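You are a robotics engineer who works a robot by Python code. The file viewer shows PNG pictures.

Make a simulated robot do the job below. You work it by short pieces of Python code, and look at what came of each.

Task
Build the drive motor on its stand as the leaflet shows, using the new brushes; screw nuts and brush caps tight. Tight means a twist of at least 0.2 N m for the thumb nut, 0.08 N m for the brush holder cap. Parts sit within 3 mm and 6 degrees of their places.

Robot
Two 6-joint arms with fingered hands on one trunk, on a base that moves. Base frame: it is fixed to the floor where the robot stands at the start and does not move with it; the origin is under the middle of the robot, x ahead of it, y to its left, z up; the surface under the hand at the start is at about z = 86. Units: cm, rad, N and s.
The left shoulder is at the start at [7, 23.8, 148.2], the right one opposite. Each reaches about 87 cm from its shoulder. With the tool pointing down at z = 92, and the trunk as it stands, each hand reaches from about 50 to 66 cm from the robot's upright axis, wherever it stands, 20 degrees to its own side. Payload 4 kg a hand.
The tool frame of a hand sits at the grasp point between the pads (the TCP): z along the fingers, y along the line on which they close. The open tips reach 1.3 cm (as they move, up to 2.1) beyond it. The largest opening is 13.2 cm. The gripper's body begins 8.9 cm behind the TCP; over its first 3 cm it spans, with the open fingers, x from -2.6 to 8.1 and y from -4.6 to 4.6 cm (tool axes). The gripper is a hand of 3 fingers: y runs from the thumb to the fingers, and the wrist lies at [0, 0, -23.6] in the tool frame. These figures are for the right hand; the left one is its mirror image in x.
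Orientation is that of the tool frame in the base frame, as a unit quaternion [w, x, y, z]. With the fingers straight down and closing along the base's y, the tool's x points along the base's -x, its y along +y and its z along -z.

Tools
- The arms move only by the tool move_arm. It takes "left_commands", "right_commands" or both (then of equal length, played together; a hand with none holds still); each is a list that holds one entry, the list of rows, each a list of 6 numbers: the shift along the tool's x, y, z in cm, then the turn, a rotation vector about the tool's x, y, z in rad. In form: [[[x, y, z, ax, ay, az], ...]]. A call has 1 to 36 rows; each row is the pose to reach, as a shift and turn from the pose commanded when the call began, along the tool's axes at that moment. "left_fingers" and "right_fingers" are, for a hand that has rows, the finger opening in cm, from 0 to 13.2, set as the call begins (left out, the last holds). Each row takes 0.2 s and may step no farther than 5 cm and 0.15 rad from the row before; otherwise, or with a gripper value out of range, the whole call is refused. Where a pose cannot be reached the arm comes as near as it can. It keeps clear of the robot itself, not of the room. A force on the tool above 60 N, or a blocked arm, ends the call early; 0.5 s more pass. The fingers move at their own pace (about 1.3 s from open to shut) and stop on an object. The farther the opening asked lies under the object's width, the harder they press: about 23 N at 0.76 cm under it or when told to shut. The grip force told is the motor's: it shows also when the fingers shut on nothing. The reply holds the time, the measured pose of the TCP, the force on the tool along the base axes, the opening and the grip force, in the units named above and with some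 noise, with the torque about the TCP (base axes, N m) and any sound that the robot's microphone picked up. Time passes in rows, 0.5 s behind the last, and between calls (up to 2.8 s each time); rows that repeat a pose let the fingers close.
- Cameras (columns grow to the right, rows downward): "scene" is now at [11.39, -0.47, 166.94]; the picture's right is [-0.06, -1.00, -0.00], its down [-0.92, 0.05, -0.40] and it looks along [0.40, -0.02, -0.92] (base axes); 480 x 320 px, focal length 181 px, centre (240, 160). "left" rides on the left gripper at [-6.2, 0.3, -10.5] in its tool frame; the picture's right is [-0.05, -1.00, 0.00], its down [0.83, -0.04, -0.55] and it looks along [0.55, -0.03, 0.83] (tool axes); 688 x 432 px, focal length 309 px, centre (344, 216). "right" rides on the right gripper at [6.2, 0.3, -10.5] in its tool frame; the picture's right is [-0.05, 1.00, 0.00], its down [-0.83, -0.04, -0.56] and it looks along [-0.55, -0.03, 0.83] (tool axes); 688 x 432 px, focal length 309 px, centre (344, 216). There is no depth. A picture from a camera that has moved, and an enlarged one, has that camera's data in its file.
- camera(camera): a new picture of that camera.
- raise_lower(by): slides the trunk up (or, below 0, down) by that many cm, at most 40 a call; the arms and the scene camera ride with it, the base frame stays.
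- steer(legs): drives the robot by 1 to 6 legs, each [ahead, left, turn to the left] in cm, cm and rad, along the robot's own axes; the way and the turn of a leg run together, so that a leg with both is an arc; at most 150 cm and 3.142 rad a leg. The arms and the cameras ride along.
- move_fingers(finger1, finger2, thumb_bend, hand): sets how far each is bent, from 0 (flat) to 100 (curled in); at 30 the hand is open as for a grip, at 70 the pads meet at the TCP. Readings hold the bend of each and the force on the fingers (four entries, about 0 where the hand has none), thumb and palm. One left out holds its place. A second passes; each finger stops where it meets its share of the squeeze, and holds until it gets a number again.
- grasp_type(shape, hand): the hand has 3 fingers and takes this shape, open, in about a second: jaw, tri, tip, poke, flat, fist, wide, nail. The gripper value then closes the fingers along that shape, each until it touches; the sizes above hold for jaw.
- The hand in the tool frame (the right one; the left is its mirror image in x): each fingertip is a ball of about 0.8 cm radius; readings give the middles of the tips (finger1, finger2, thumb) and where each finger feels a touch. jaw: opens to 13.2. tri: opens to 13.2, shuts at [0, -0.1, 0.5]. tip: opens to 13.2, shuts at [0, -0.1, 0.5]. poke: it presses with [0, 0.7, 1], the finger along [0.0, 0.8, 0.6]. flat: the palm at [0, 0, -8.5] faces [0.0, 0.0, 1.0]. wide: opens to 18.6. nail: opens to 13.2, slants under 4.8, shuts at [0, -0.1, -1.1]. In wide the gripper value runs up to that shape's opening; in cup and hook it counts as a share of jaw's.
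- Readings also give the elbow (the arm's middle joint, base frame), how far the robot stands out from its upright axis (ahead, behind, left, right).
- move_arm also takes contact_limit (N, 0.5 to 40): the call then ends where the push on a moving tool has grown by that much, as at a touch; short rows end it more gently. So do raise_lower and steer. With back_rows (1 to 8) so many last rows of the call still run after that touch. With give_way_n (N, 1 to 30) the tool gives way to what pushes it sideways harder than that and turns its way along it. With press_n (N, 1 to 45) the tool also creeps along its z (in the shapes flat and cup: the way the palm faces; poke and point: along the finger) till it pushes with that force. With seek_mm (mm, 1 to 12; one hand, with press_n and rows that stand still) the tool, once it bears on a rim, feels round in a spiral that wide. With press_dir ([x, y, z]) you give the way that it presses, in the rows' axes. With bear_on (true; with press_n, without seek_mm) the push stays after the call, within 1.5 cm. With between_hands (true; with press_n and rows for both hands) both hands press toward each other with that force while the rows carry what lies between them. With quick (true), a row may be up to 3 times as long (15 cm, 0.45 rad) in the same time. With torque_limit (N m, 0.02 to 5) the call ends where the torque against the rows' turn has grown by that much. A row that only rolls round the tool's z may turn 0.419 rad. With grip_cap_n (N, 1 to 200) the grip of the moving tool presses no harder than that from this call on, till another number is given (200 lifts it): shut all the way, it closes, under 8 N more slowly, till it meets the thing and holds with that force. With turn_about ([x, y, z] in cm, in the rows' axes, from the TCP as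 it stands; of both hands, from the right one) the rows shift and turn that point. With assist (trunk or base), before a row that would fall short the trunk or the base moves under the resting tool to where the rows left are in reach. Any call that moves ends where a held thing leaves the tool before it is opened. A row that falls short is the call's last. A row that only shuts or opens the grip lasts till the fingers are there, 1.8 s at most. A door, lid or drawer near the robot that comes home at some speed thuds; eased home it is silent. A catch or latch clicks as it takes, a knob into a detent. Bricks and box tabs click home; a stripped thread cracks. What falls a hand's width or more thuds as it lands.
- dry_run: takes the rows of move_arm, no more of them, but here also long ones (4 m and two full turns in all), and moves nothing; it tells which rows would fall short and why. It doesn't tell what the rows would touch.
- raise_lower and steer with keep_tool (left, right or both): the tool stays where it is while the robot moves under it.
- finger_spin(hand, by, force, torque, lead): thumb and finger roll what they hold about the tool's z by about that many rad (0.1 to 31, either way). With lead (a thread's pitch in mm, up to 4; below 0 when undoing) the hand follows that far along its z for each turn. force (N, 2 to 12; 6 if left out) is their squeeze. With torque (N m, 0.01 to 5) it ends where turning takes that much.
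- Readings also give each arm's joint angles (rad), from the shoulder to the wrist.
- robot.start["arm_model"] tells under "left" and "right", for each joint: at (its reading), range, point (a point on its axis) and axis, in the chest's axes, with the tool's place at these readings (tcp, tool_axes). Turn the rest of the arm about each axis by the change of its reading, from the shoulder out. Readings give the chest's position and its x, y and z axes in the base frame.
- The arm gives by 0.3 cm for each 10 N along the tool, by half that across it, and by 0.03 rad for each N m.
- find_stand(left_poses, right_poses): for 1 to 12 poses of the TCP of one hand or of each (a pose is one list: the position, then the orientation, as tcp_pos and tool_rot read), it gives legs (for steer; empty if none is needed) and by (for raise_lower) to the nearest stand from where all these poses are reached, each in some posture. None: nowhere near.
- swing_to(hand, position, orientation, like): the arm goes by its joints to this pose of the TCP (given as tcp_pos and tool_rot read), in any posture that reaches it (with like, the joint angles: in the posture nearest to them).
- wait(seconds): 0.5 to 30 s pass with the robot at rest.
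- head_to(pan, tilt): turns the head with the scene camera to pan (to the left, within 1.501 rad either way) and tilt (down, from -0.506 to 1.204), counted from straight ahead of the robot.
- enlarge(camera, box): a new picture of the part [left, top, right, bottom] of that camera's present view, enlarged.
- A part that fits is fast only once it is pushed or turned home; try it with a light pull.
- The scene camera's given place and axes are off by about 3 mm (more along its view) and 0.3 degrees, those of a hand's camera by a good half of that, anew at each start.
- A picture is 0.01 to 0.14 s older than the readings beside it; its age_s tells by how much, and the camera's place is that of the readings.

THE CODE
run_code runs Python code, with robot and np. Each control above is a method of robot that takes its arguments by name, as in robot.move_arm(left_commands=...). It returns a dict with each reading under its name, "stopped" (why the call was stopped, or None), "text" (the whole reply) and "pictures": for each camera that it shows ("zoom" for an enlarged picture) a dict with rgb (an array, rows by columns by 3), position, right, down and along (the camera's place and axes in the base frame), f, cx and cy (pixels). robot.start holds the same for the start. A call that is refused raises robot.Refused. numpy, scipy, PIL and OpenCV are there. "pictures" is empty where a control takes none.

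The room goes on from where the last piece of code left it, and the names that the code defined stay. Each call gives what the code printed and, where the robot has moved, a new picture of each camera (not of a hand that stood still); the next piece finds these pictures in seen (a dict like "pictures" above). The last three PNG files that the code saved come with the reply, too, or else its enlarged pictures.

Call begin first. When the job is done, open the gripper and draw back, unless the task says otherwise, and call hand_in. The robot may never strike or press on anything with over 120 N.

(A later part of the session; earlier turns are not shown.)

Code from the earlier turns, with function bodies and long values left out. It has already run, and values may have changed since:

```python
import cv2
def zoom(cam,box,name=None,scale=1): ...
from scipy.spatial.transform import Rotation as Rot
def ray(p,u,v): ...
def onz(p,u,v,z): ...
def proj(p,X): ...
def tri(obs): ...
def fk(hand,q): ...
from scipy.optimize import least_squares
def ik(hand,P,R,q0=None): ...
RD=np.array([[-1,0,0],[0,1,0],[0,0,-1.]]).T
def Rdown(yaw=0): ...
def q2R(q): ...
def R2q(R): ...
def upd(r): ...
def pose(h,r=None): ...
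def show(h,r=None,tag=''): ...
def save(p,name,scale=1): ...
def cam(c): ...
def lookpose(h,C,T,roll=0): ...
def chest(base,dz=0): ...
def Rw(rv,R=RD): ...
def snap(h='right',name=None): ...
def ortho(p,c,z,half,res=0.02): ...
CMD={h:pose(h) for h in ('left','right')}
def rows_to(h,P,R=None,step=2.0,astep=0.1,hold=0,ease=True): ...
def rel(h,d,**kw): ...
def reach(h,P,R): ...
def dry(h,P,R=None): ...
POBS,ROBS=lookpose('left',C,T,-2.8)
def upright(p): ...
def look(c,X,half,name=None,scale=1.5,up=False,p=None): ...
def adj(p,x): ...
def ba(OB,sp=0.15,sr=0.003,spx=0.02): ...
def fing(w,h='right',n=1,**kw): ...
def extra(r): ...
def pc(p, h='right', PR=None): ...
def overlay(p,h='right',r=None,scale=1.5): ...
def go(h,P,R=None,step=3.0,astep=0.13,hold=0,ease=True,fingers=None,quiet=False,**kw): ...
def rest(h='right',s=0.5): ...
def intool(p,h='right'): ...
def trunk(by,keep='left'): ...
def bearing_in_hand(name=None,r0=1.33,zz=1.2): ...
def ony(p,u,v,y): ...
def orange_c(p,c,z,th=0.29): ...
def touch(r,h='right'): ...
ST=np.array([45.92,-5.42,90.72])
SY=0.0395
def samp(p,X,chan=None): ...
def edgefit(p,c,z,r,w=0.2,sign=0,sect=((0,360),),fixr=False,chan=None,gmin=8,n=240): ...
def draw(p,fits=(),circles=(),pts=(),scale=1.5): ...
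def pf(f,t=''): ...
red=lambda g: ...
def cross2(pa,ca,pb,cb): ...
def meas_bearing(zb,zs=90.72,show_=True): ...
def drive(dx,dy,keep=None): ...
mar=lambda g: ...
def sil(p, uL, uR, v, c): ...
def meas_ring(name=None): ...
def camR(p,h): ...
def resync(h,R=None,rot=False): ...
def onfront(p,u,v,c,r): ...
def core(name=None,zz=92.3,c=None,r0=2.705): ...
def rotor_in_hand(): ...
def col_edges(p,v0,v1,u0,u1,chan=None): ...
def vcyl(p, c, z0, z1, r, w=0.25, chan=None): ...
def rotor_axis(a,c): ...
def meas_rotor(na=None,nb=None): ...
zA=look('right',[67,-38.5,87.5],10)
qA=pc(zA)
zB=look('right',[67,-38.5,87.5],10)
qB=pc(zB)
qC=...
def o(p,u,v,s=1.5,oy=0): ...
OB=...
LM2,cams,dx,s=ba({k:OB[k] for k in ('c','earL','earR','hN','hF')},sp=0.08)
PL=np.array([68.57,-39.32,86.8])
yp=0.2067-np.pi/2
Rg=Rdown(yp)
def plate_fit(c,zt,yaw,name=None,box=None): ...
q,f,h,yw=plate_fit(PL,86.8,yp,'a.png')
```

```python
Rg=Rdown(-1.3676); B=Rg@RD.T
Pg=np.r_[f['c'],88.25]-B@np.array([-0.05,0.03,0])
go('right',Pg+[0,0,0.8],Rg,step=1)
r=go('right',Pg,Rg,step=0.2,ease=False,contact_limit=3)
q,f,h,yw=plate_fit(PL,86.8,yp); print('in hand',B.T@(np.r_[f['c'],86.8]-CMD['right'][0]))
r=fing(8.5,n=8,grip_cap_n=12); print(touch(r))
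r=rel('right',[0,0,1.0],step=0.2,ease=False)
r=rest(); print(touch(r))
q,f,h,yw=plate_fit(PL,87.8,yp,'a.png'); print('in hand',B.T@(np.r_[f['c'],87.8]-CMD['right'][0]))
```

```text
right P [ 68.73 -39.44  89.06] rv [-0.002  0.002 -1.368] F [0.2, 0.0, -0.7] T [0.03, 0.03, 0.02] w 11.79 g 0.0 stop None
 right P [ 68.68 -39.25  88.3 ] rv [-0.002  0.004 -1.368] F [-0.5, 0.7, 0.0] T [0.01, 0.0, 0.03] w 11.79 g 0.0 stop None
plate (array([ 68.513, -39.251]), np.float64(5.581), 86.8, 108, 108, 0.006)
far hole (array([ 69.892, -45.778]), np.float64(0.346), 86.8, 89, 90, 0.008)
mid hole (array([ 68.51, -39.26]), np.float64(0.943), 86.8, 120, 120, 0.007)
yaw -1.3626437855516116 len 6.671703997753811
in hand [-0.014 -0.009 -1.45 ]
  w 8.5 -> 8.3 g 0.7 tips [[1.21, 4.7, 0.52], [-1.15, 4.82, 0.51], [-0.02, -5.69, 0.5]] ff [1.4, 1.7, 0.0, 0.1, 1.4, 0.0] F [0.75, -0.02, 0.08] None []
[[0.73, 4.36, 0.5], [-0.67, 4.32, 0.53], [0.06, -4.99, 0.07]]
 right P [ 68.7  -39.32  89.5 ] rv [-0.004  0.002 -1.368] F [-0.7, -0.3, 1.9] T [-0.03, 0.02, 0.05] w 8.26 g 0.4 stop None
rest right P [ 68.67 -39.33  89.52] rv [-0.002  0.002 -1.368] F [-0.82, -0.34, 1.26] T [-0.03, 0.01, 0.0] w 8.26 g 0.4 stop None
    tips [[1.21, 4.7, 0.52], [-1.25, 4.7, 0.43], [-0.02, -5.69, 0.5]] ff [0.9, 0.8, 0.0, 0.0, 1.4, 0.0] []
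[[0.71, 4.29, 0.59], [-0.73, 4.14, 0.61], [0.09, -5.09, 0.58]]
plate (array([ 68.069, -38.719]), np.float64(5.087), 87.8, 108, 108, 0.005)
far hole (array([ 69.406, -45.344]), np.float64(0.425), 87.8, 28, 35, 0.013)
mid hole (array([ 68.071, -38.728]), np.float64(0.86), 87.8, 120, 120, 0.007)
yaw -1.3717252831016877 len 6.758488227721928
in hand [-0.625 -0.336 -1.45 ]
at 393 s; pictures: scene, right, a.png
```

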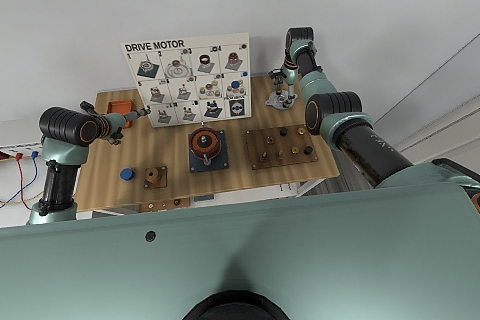

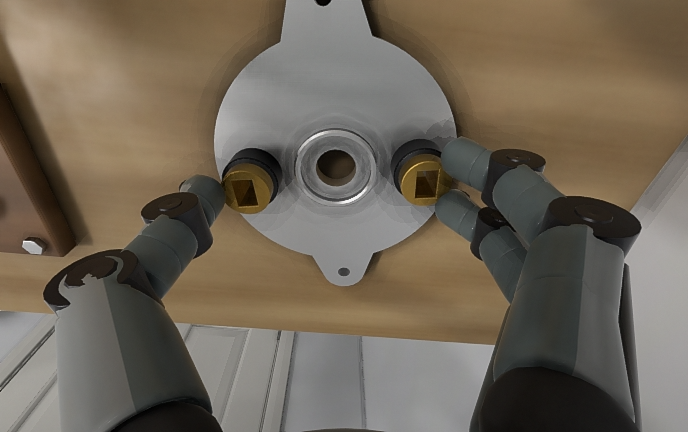

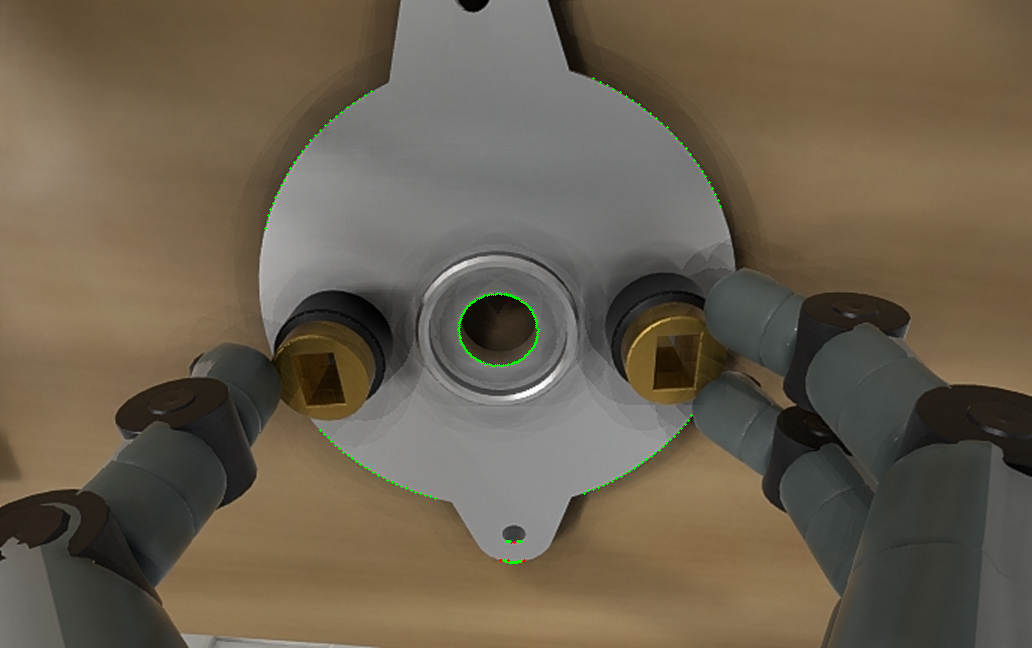

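```python
fing(11.8,n=5)
q,f,h,yw=plate_fit(PL+B@[0,-0.35,0],86.8,yp)
Rg=Rdown(yw); B=Rg@RD.T
Pg=np.r_[f['c'],88.25]-B@np.array([-0.03,-0.05,0])
go('right',Pg+[0,0,0.8],Rg,step=1)
r=go('right',Pg,Rg,step=0.2,ease=False,contact_limit=3)
q,f,h,yw=plate_fit(f['c'],86.8,yw); print('in hand',B.T@(np.r_[f['c'],86.8]-CMD['right'][0]))
r=fing(0,n=8,grip_cap_n=12); print(touch(r))
r=rest(); print(touch(r))
q,f,h,yw=plate_fit(f['c'],86.8,yw,'a.png'); print('in hand',B.T@(np.r_[f['c'],86.8]-CMD['right'][0]))
```

```text
w 11.8 -> 11.78 g 0.0 tips [[1.16, 6.73, 0.47], [-1.21, 6.59, 0.53], [-0.02, -6.75, 0.4]] ff [0.0, 0.0, 0.1, 0.1, 0.1, 0.0] F [-0.07, -0.11, 0.21] None []
plate (array([ 68.136, -39.211]), np.float64(5.559), 86.8, 108, 108, 0.006)
far hole (array([ 69.505, -45.71 ]), np.float64(0.345), 86.8, 90, 90, 0.009)
mid hole (array([ 68.134, -39.219]), np.float64(0.94), 86.8, 120, 120, 0.008)
yaw -1.3631782358689266 len 6.64145058246542
 right P [ 68.39 -39.22  89.12] rv [-0.002  0.004 -1.368] F [-0.5, 0.1, -0.6] T [-0.03, -0.06, 0.02] w 11.78 g 0.1 stop None
 right P [ 68.4  -39.3   88.25] rv [-0.002  0.004 -1.368] F [0.2, -0.4, 0.6] T [0.03, 0.01, 0.03] w 11.78 g 0.0 stop None
plate (array([ 68.111, -39.271]), np.float64(5.575), 86.8, 108, 108, 0.007)
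far hole (array([ 69.507, -45.782]), np.float64(0.346), 86.8, 90, 90, 0.01)
mid hole (array([ 68.11 , -39.278]), np.float64(0.942), 86.8, 120, 120, 0.006)
yaw -1.3595631042733207 len 6.659350863040397
in hand [ 0.024 -0.087 -1.45 ]
  w 0 -> 8.21 g 11.9 tips [[1.14, 4.78, 0.47], [-1.24, 4.99, 0.52], [0.05, -5.38, 0.36]] ff [6.4, 7.0, 0.0, 0.0, 11.9, 0.1] F [-0.16, -0.07, -0.05] None []
[[0.77, 4.36, 0.52], [-0.8, 4.55, 0.44], [0.04, -4.64, 0.25]]
rest right P [ 68.37 -39.28  88.25] rv [-0.002  0.002 -1.368] F [-0.32, -0.47, -0.03] T [-0.02, -0.01, 0.01] w 8.21 g 12.7 stop None
    tips [[1.14, 4.78, 0.47], [-1.24, 4.99, 0.52], [0.0, -5.28, 0.41]] ff [6.3, 7.3, 0.0, 0.0, 11.7, 0.0] []
[[0.76, 4.42, 0.47], [-0.81, 4.54, 0.54], [-0.05, -4.64, 0.2]]
plate (array([ 68.143, -39.249]), np.float64(5.571), 86.8, 108, 108, 0.006)
far hole (array([ 69.54, -45.76]), np.float64(0.345), 86.8, 90, 90, 0.008)
mid hole (array([ 68.143, -39.261]), np.float64(0.941), 86.8, 120, 120, 0.007)
yaw -1.35944243015375 len 6.659675851390835
in hand [ 0.008 -0.051 -1.45 ]
at 401 s; pictures: scene, right, a.png
```

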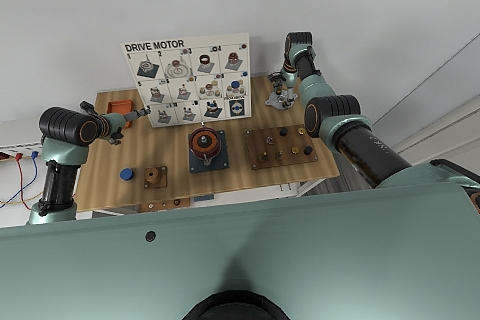

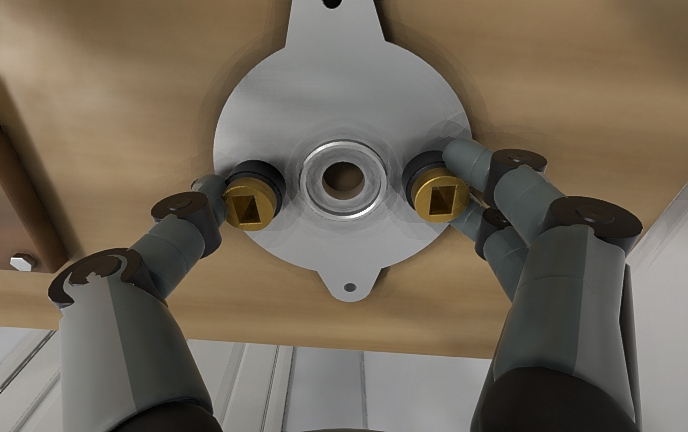

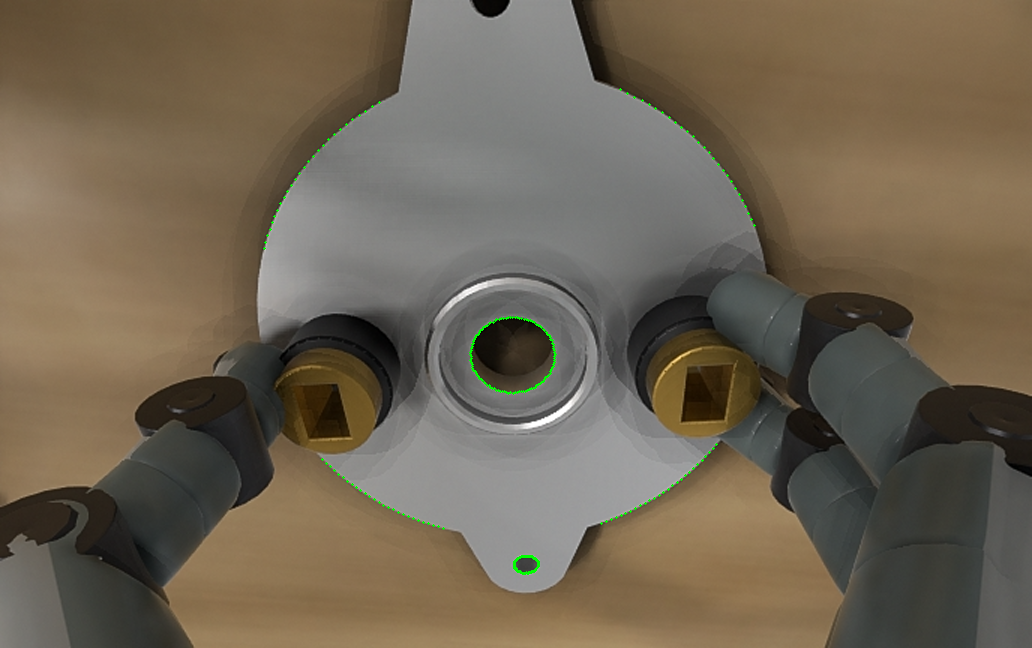

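```python
def rigid_fit(q,items,x0):
    # items: (fit, local centre xyz, radius); x = pos(3), rx, ry, yaw
    rays=[]
    for f_,lc,r_ in items:
        if f_ is None: continue
        D=f_['pts'][f_['inl']]-q['position']; rays.append((D,np.array(lc,float),r_))
    def res(x):
        M=Rot.from_rotvec([x[3],x[4],0]).as_matrix()@Rot.from_rotvec([0,0,x[5]]).as_matrix()
        o_=M.T@(q['position']-x[:3]); out=[]
        for D,lc,r_ in rays:
            d=D@M; t=(lc[2]-o_[2])/d[:,2]; X=o_+d*t[:,None]
            out.append(np.hypot(X[:,0]-lc[0],X[:,1]-lc[1])-r_)
        return np.concatenate(out)
    s=least_squares(res,x0,loss='soft_l1',f_scale=0.01); return s.x,np.std(s.fun)
def plate_in_hand(name=None,x0=None):
    z=zoom('right',[150,0,540,330]); q=intool(z); zt=-1.5
    f=edgefit(q,[0,-0.05],zt,5.6,0.25,0,((22,62),(118,158),(202,242),(298,338)))
    h=edgefit(q,f['c']+[6.68*f['r']/5.6,0],zt,0.35,0.22,0,n=90,gmin=6)
    n_=edgefit(q,f['c']-[6.68*f['r']/5.6,0],zt,0.35,0.15,1,((-70,70),),n=90,gmin=6,fixr=True)
    m=edgefit(q,f['c'],zt,0.95,0.15,0,n=120,gmin=6)
    x,sd=rigid_fit(q,[(f,[0,0,0],5.6),(h,[6.7,0,0],0.348),(n_,[-6.7,0,0],0.348),(m,[0,0,0],0.946)],np.r_[f['c'],zt,0,0,0])
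    print('plate in hand',x,round(sd,4),'far',h['c'],round(h['r'],3),'near',None if n_ is None else n_['c'])
    if name: save(draw(q,[f,h,m,n_]),name)
    return x
xp0=plate_in_hand()
r=rel('right',[0,0,1.2],step=0.2,ease=False)
r=rest(); print(touch(r))
xp=plate_in_hand('a.png')
```

```text
plate in hand [ 0.044 -0.053 -1.498  0.     0.003  0.003] 0.007 far [ 6.722 -0.027] 0.347 near [-6.66  -0.068]
 right P [ 68.4  -39.24  89.55] rv [-0.002  0.002 -1.368] F [-0.5, -0.2, -2.9] T [0.0, 0.01, -0.02] w 8.21 g 12.4 stop None
rest right P [ 68.33 -39.14  89.47] rv [-0.002  0.004 -1.368] F [0.33, -0.21, -2.55] T [-0.02, -0.02, -0.01] w 8.21 g 11.9 stop None
    tips [[1.14, 4.78, 0.47], [-1.24, 4.99, 0.52], [0.0, -5.28, 0.41]] ff [6.8, 7.3, 0.0, 0.0, 11.7, 0.0] []
[[0.7, 4.38, 0.51], [-0.74, 4.5, 0.6], [0.03, -4.69, 0.2]]
plate in hand [ 0.034 -0.05  -1.516 -0.001  0.009  0.003] 0.0077 far [ 6.656 -0.025] 0.343 near [-6.672 -0.058]
at 404 s; pictures: scene, right, a.png
```

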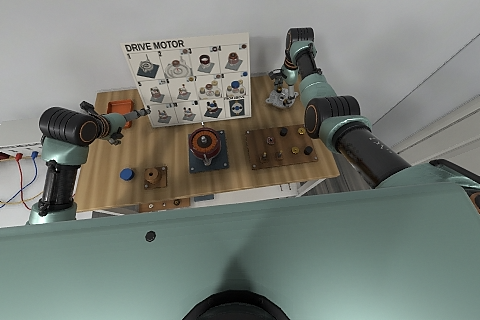

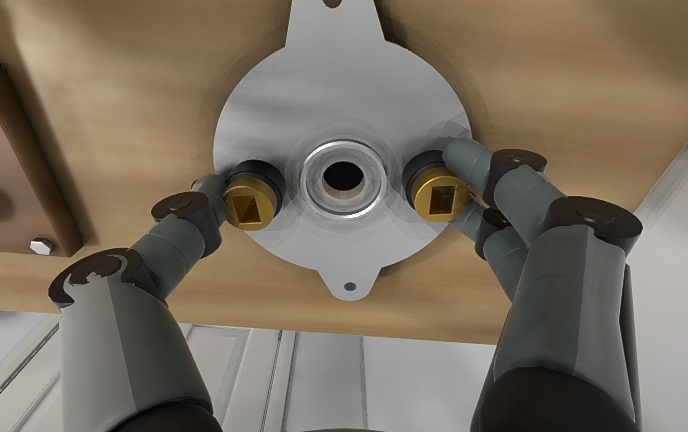

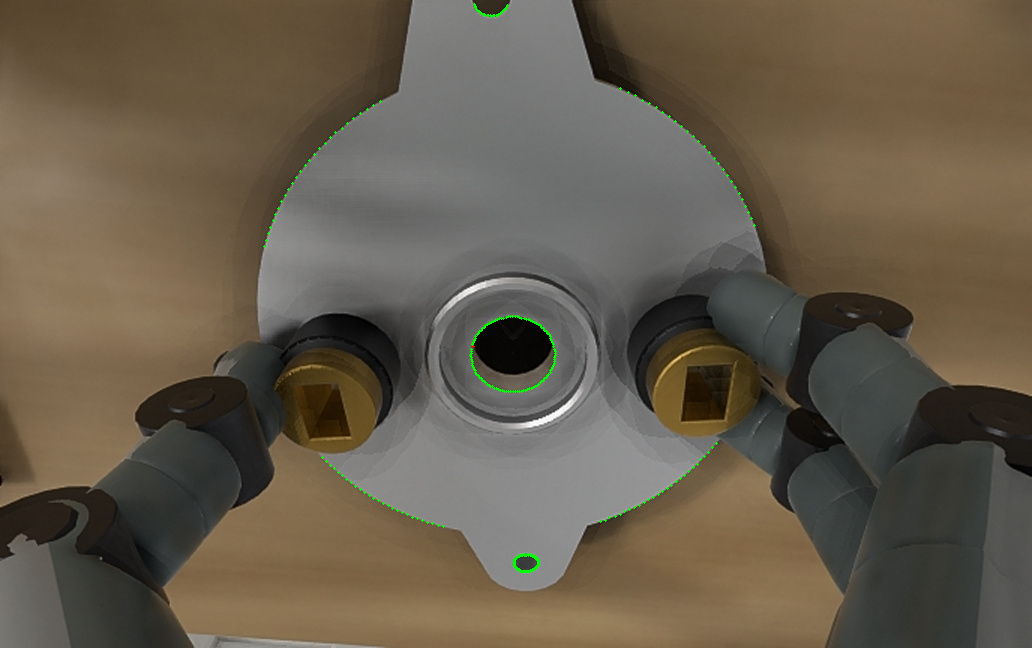

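```python
rel('right',[0,0,2],step=0.8)
trunk(15.7,None)
go('right',[55,-39.2,102.5],Rg,step=1.5)
go('right',[53.5,-37,102.5],Rdown(SY),astep=0.09)
plate_in_hand()
drive(-7.5,0)
drive(0,31.3)
xp=plate_in_hand('a.png')
```

```text
right P [ 68.38 -39.17  91.45] rv [-0.002  0.004 -1.358] F [-0.4, 0.0, -2.2] T [-0.02, 0.0, 0.0] w 8.21 g 11.9 stop None
trunk [-92.1, 1.9] [2.1, -13.99, 147.48] []
   left exp [ 51.387  18.759 114.679] read [ 51.51  18.74 114.43]
   right exp [ 68.191 -39.23  107.15 ] read [ 68.26 -39.2  107.23]
 right P [ 55.05 -39.05 102.65] rv [ 0.     0.004 -1.358] F [0.1, 0.5, -3.2] T [0.0, 0.0, 0.0] w 8.21 g 11.9 stop None
 right P [ 53.55 -36.98 102.5 ] rv [-0.002  0.004  0.038] F [-0.6, 0.1, -2.8] T [-0.02, 0.01, 0.0] w 8.2 g 11.9 stop None
plate in hand [ 0.032 -0.044 -1.542 -0.     0.014  0.003] 0.0085 far [ 6.587 -0.022] 0.339 near [-6.667 -0.059]
base [-5.51, -13.93, -0.0] [-5.26, -13.82, 147.41] []
resync left [ 44.115  18.558 114.528] was [ 51.387  18.759 114.679] tcp-cam [0.19  0.045 0.024] rot err [-0.001 -0.006 -0.001] [-0.001 -0.005  0.001]
resync right [ 46.181 -37.152 102.598] was [ 53.5 -37.  102.5] tcp-cam [0.019 0.125 0.085] rot err [-0.002  0.002 -0.   ] [0.    0.003 0.002]
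base [-5.15, 16.58, 0.002] [-5.27, 16.65, 147.49] []
resync left [ 44.251  48.934 114.597] was [ 44.115  18.558 114.528] tcp-cam [-0.043 -0.088 -0.054] rot err [-0.001 -0.005 -0.003] [-0.002 -0.003 -0.002]
resync right [ 46.186  -6.677 102.618] was [ 46.181 -37.152 102.598] tcp-cam [0.049 0.114 0.105] rot err [-0.002  0.002 -0.002] [-0.001  0.003 -0.003]
plate in hand [ 0.029 -0.039 -1.537 -0.002  0.014  0.002] 0.0096 far [ 6.59  -0.022] 0.341 near [-6.672 -0.035]
at 424 s; pictures: scene, right, left, a.png
```

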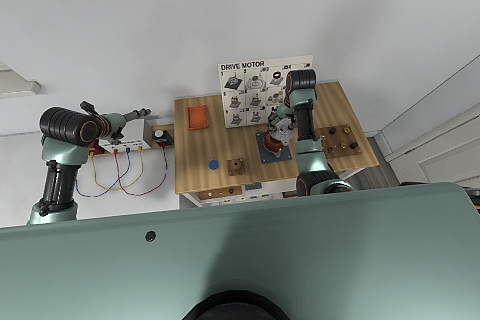

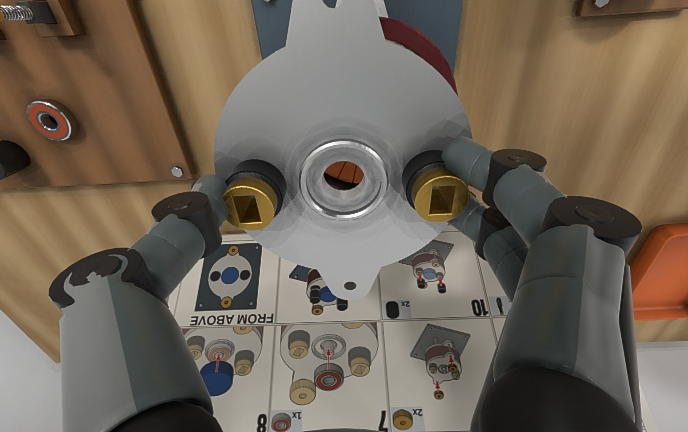

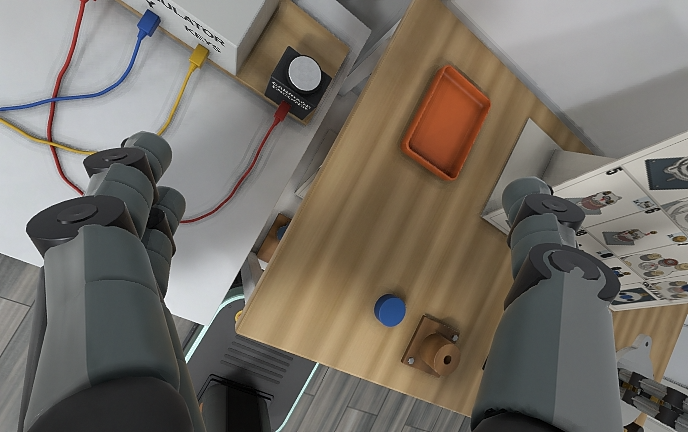

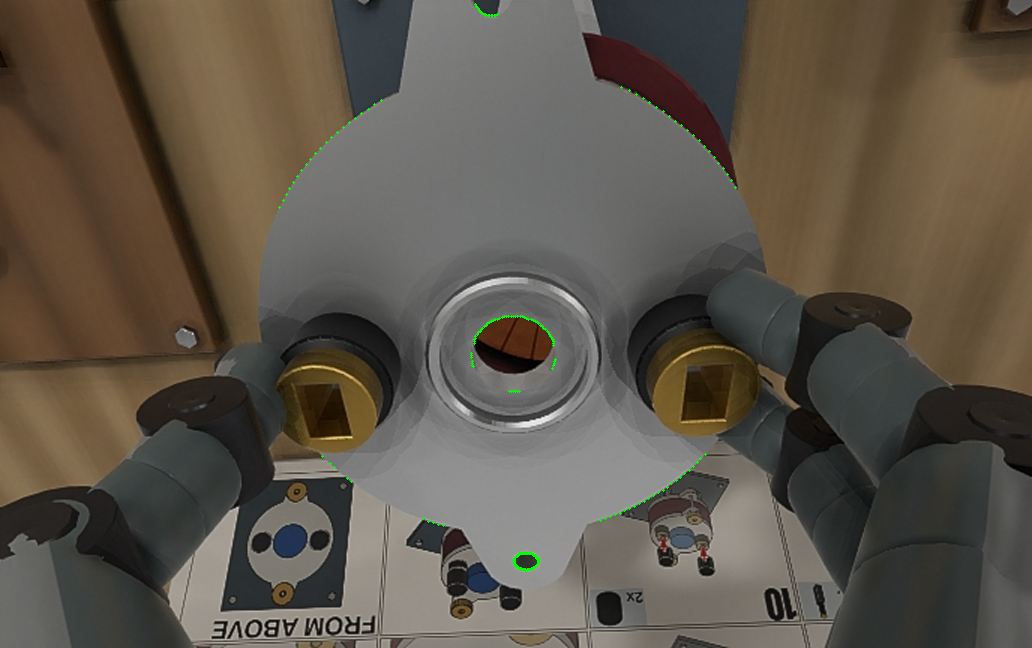

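```python
resync('left',rot=True)
if dry('left',POBS+[0,14,10],ROBS):
    go('left',POBS+[0,14,10],ROBS)
    if dry('left',POBS,ROBS): go('left',POBS,ROBS)
Rp=Rw([0.003,-0.016,0],Rdown(SY))
go('right',[45.75,-5.42,99.6],Rp,step=1)
xp=plate_in_hand('a.png')
a=look('left',[45.8,-5.4,96],9.5,'b.png',up=True)
zn=zoom('right',[300,0,380,50]); save(zn,'c.png')
```

```text
resync left [ 44.251  48.944 114.597] was [ 44.251  48.934 114.597] tcp-cam [-0.042 -0.089 -0.054] rot err [ 0.    -0.001 -0.   ] [-0.     0.001  0.   ]
 left P [ 46.92  36.9  109.54] rv [-0.815  0.348  1.219] F [-0.2, 1.5, -0.5] T [-0.03, 0.04, 0.03] w 13.2 g 0.0 stop None
 left P [46.79 22.86 99.89] rv [-0.81   0.349  1.233] F [0.4, 0.7, 0.7] T [0.01, 0.05, 0.01] w 13.2 g 0.1 stop None
 right P [45.63 -5.49 99.58] rv [ 0.008 -0.016  0.04 ] F [-0.1, 0.9, -3.5] T [-0.01, 0.0, 0.0] w 8.2 g 11.8 stop None
plate in hand [ 0.038 -0.044 -1.548 -0.002  0.012  0.003] 0.0092 far [ 6.598 -0.023] 0.34 near [-6.654 -0.073]
at 433 s; pictures: scene, right, left, a.png, b.png, c.png
```

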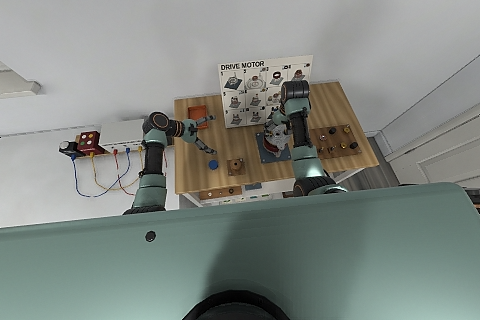

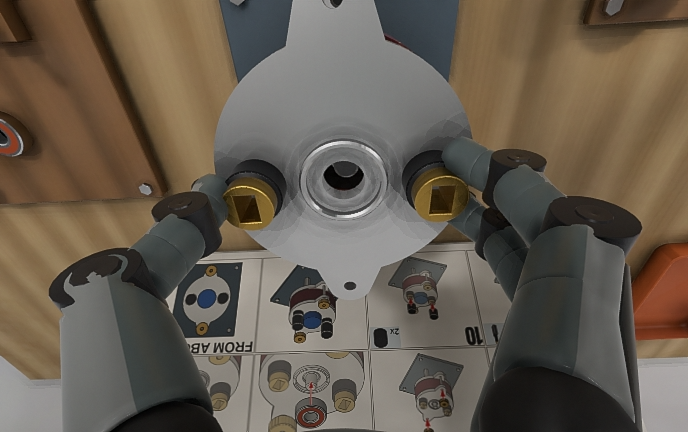

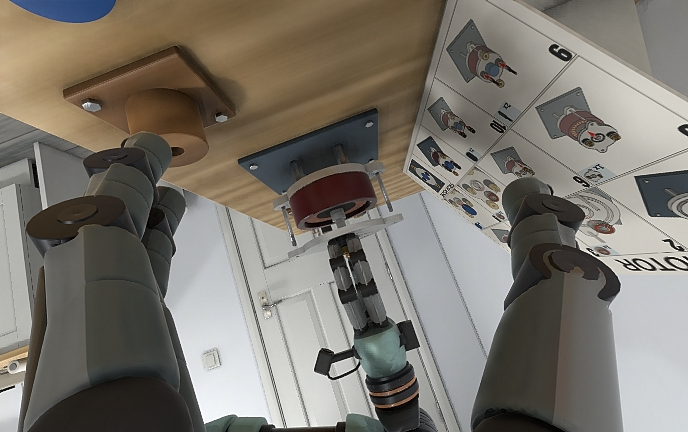

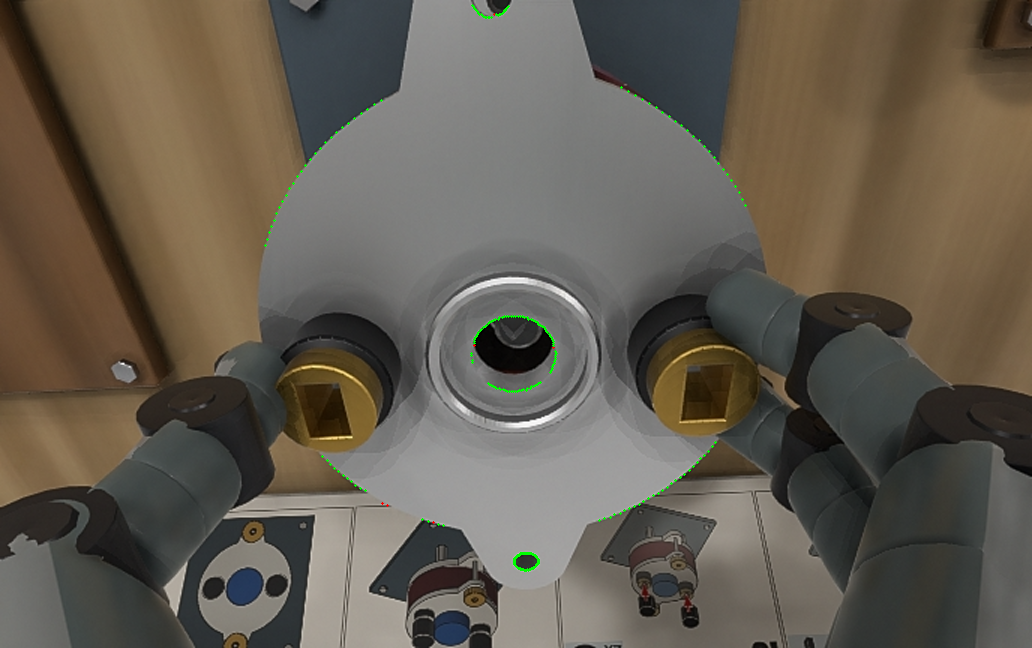

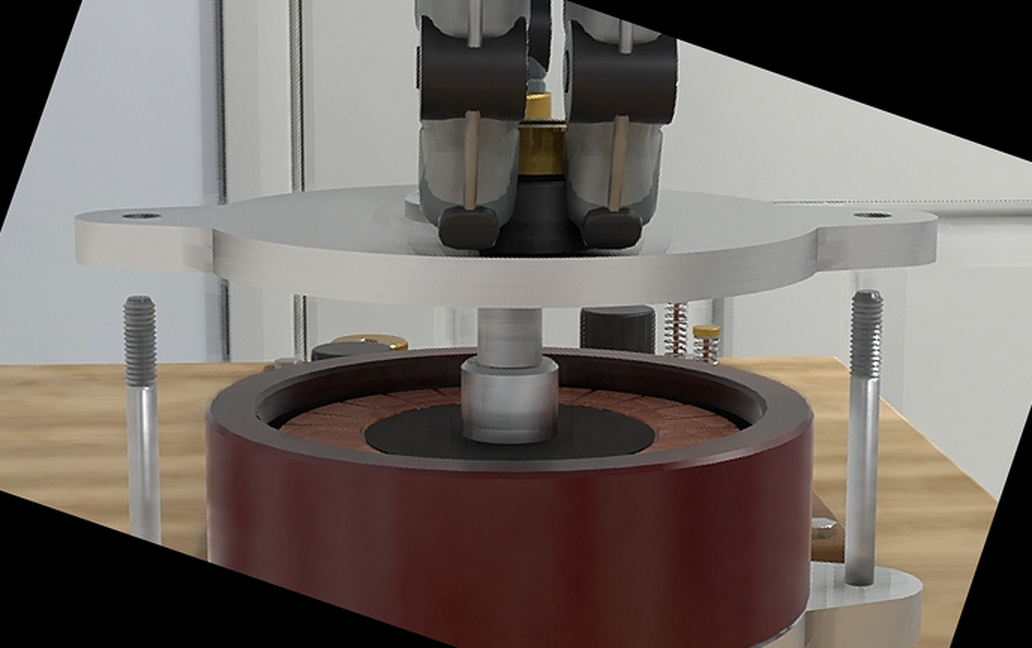

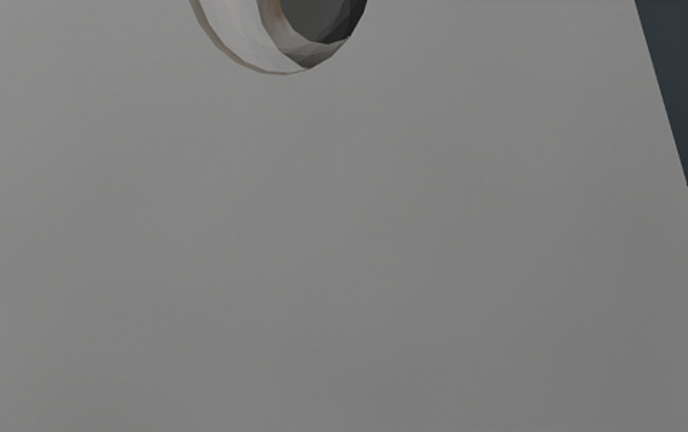

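```python
def plate_align(na='a.png'):
    P,R=CMD['right']; B=R@RD.T
    x=plate_in_hand(); M=B@Rot.from_rotvec([x[3],x[4],0]).as_matrix()@Rot.from_rotvec([0,0,x[5]]).as_matrix()
    C=P+B@x[:3]; Hn=C+M@[-6.7,0,0]; Hf=C+M@[6.7,0,0]
    zn=pc(zoom('right',[305,0,365,38])); zc=pc(zoom('right',[314,155,374,193]))
    ims=[]
    for q,X,zz,r_ in ((zn,Hn,96.35,0.2),(zc,C,96.45,0.5)):
        im,_,_=ortho(q,X,zz,1.0,0.004); im=np.clip(im.astype(float)*1.8,0,255).astype(np.uint8)
        for rr in (r_,r_+0.1): cv2.circle(im,(250,250),int(rr/0.004),(0,255,255),1)
        cv2.drawMarker(im,(250,250),(255,0,0),cv2.MARKER_CROSS,21,1); ims.append(im)
    save(np.hstack(ims),na); print('C',C,'near',Hn,'far',Hf)
    return C,Hn,Hf,zn,zc
C_,Hn,Hf,zn,zc=plate_align()
```

```text
plate in hand [ 0.037 -0.044 -1.548 -0.001  0.013  0.003] 0.0088 far [ 6.597 -0.022] 0.341 near [-6.654 -0.072]
C [45.814 -5.457 98.053] near [39.12  -5.742 98.029] far [52.508 -5.173 98.077]
at 433 s; pictures: a.png
```

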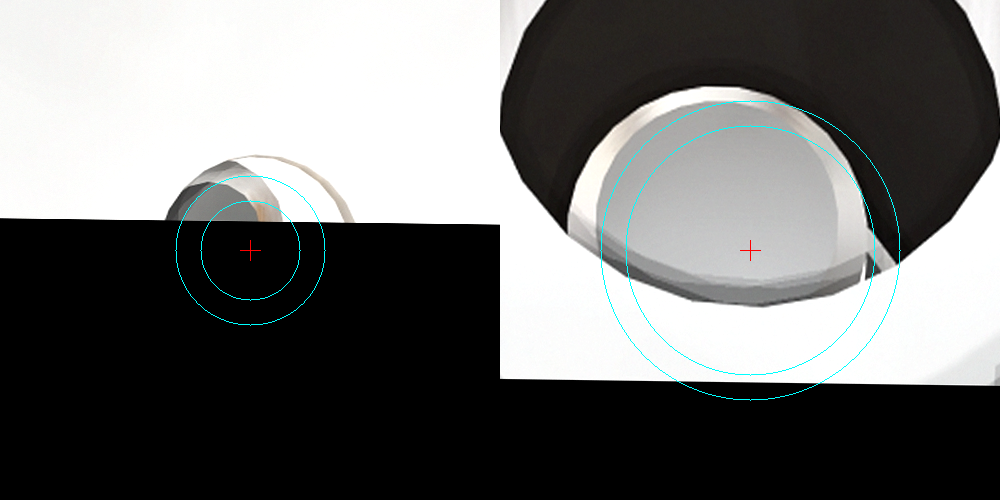

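```python
Rp=Rw([0.001,-0.011,0],Rdown(SY-0.002))
go('right',CMD['right'][0]+[0.07,0.145,-0.65],Rp,step=0.5)
C_,Hn,Hf,zn,zc=plate_align()
a=look('left',[45.8,-5.4,96],9.5,'b.png',up=True)
```

```text
right P [45.74 -5.21 98.75] rv [ 0.    -0.008  0.038] F [-0.6, -0.3, -2.9] T [-0.02, -0.03, -0.01] w 8.21 g 12.1 stop None
plate in hand [ 0.032 -0.045 -1.547 -0.001  0.014  0.003] 0.0093 far [ 6.584 -0.024] 0.339 near [-6.672 -0.063]
C [45.87  -5.317 97.404] near [39.176 -5.586 97.423] far [52.565 -5.048 97.385]
at 434 s; pictures: scene, right, a.png, b.png
```

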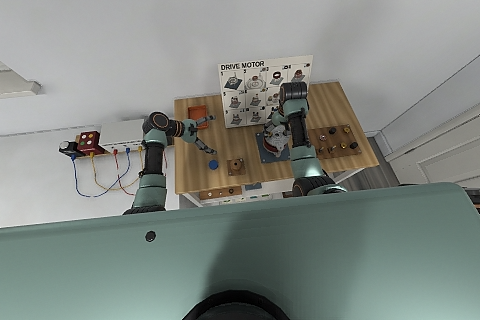

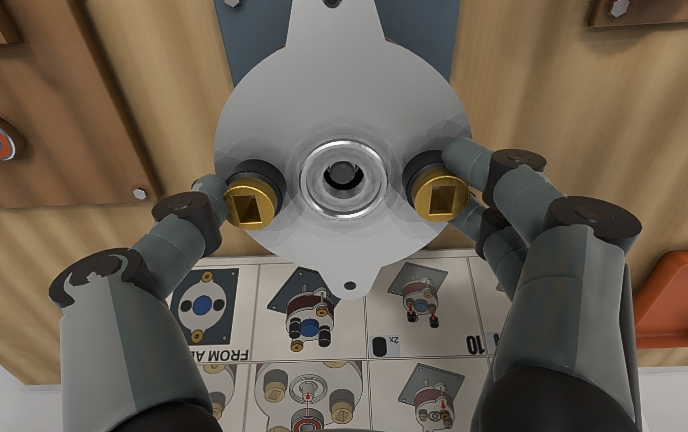

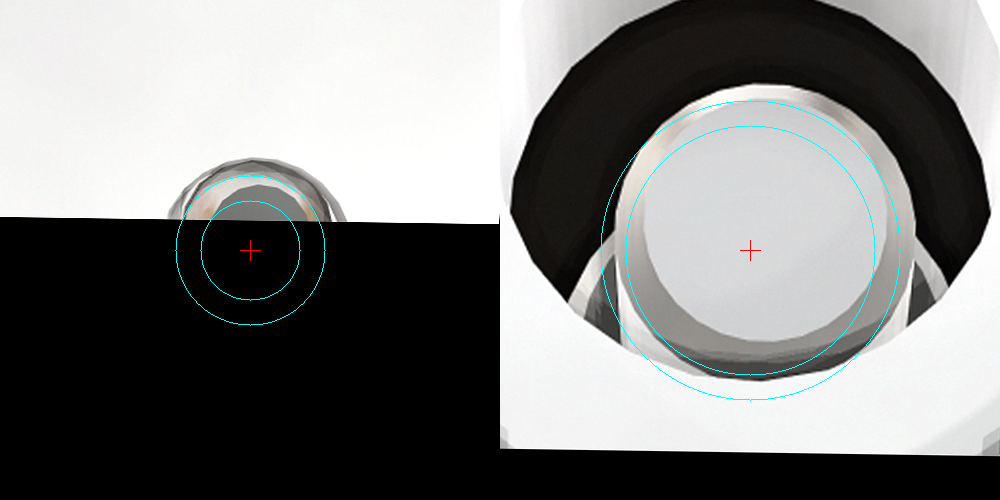

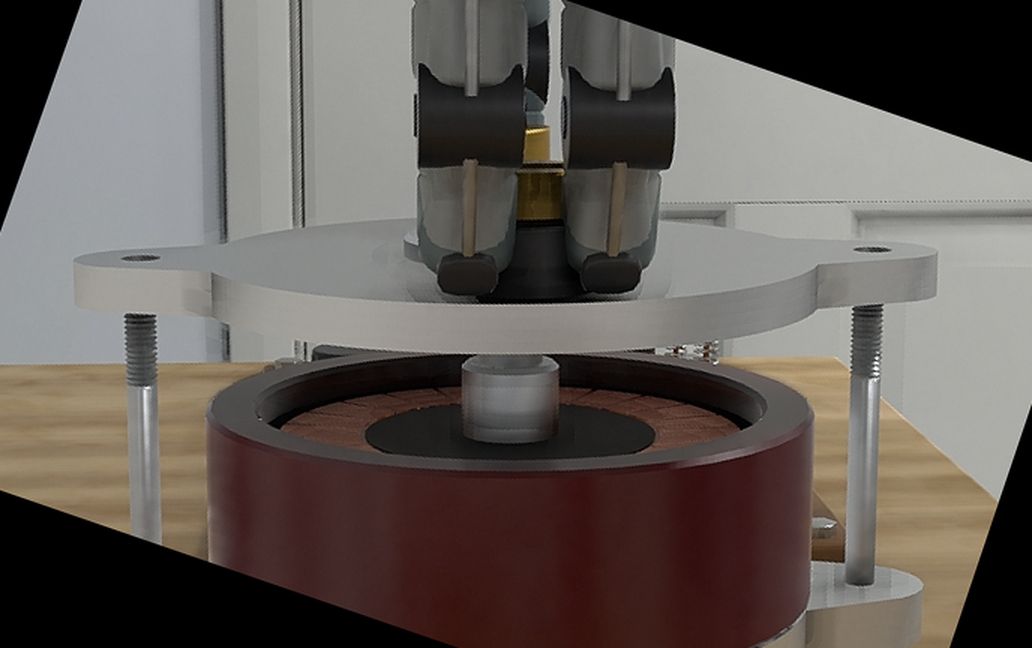

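```python
rel('right',[0.05,-0.045,0],step=0.5,quiet=True)
r=rel('right',[0,0,-2.5],step=0.07,ease=False,contact_limit=3.5)
r=rest()
xp=plate_in_hand('a.png')
a=look('left',[45.8,-5.4,95],9.5,'b.png',up=True)
```

```text
right P [45.93 -5.33 96.95] rv [ 0.    -0.008  0.038] F [-0.7, 0.1, -2.4] T [0.0, -0.01, 0.0] w 8.21 g 12.2 stop stopped in row 33 (right hand): the force on the tool changed by as much as was asked; the commanded pose now lies on the row's line, as far along as the tool got
rest right P [45.93 -5.33 96.94] rv [ 0.    -0.008  0.038] F [-0.78, 0.01, -1.7] T [0.0, 0.0, 0.0] w 8.21 g 12.0 stop None
    tips [[1.2, 4.7, 0.49], [-1.24, 4.99, 0.52], [0.0, -5.28, 0.41]] ff [8.1, 8.7, 0.0, 0.1, 11.7, 0.0] []
plate in hand [ 0.031 -0.039 -1.558 -0.002  0.007 -0.023] 0.0501 far [ 6.549 -0.121] 0.263 near None
at 442 s; pictures: scene, right, a.png, b.png
```

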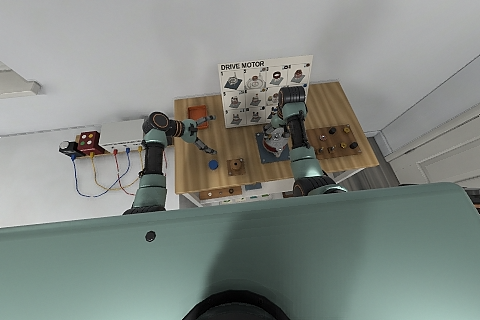

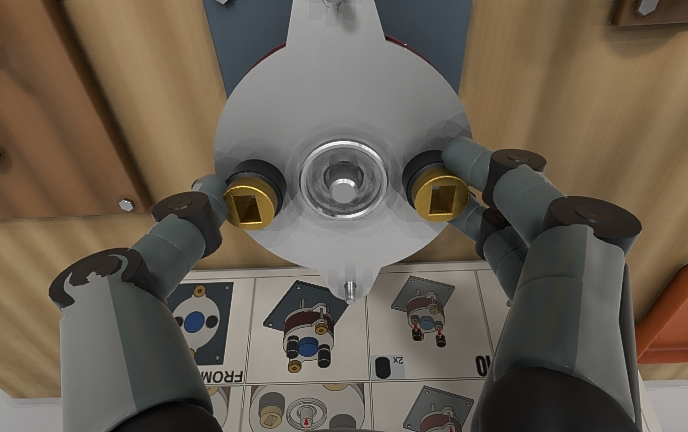

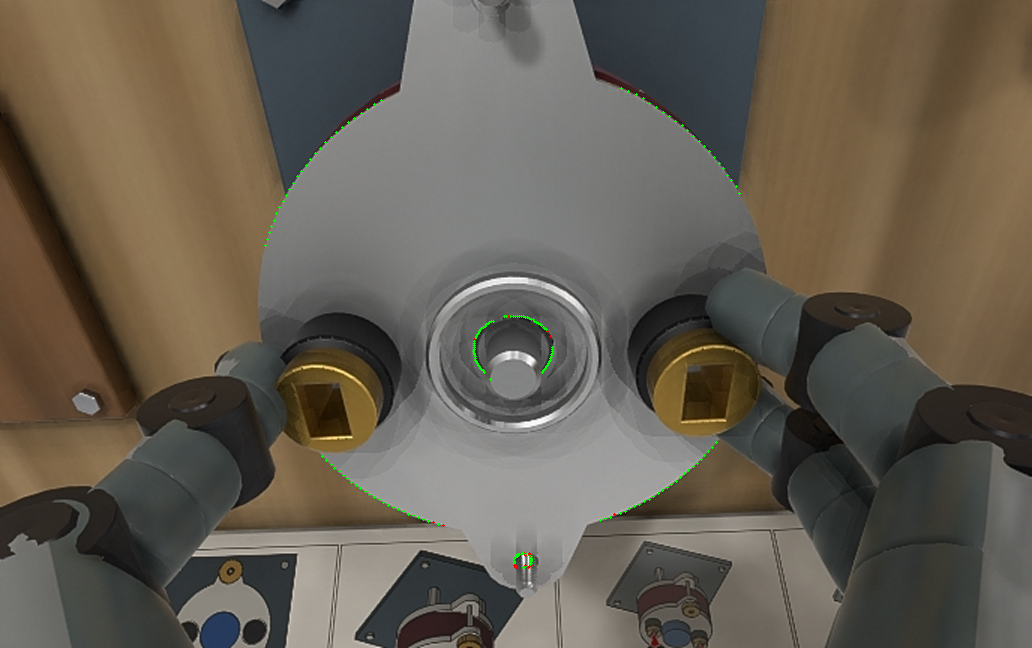

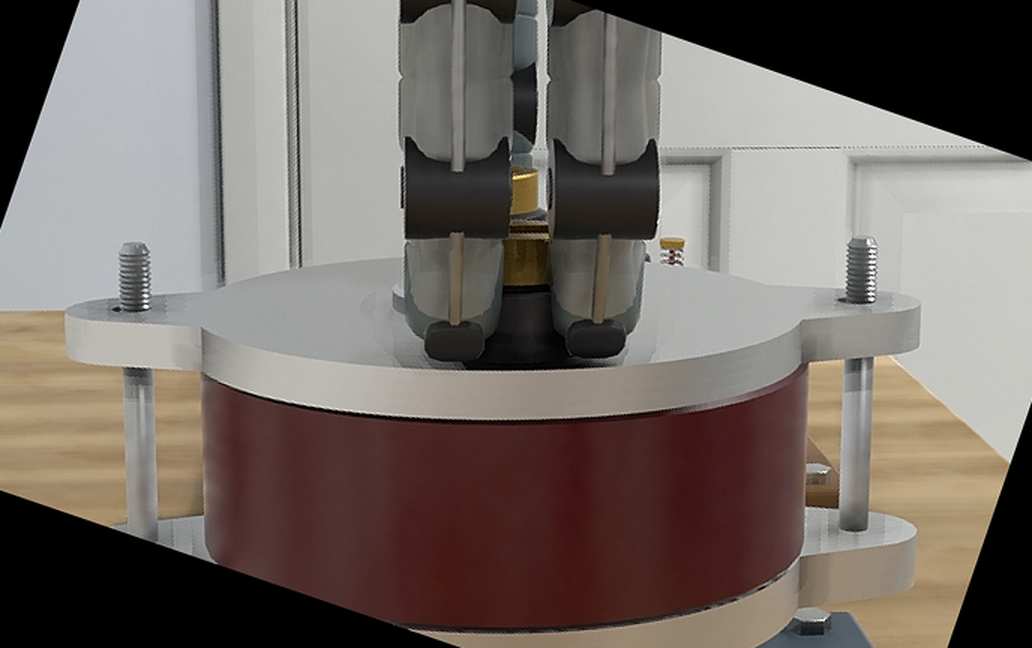

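```python
r=rel('right',[-0.08,0,-0.05],step=0.1,hold=2)
for i in range(3):
    r=rel('right',[0,0,-0.12],step=0.1,hold=2)
    if r['right_mean force'][2]>3: break
r=fing(11.5,n=5)
rel('right',[0,0,4.5],step=1.5); resync('right')
go('right',CMD['right'][0],Rdown(SY),fingers=13)
a=look('left',[45.8,-5.4,95],9.5,'b.png',up=True)
z=look('right',ST+[0,0,5],10); q=pc(z)
f=edgefit(q,ST,95.2,5.6,0.3,0,((22,62),(118,158),(202,242),(298,338))); pf(f,'plate')
g=edgefit(q,f['c'],96.5,0.6,0.2,0); pf(g,'shaft')
save(draw(q,[g,f]),'c.png')
```

```text
right P [45.78 -5.36 96.95] rv [ 0.    -0.01   0.038] F [0.1, -0.22, -0.65] T [0.0, -0.01, 0.0] w 8.17 g 12.3 stop None
 right P [45.78 -5.35 96.93] rv [ 0.    -0.008  0.038] F [0.08, -0.51, 2.17] T [0.02, 0.01, 0.04] w 8.17 g 11.7 stop None
 right P [45.78 -5.35 96.9 ] rv [ 0.    -0.01   0.038] F [-0.61, -0.89, 4.2] T [-0.01, -0.02, 0.04] w 8.17 g 12.1 stop None
  w 11.5 -> 11.42 g 0.0 tips [[1.22, 6.53, 0.49], [-1.28, 6.51, 0.46], [0.05, -6.68, 0.34]] ff [0.0, 0.1, 0.0, 0.1, 0.0, 0.0] F [0.12, -0.25, -0.26] None []
 right P [ 45.8   -5.26 101.09] rv [ 0.    -0.008  0.038] F [0.5, 0.0, -0.1] T [0.01, 0.02, 0.0] w 11.42 g 0.0 stop None
resync right [ 45.817  -5.334 101.156] was [ 45.79  -5.32 101.16] tcp-cam [-0.033  0.167 -0.131] rot err [-0.001  0.003  0.   ] [-0.     0.003  0.001]
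 right P [ 45.77  -5.28 100.92] rv [0.    0.004 0.038] F [-0.2, 0.3, -0.5] T [0.0, 0.0, -0.01] w 12.77 g 0.1 stop None
plate (array([46.015, -5.445]), np.float64(5.714), 95.2, 108, 108, 0.006)
shaft (array([45.908, -5.464]), np.float64(0.605), 96.5, 203, 211, 0.006)
at 451 s; pictures: scene, right, b.png, c.png
```

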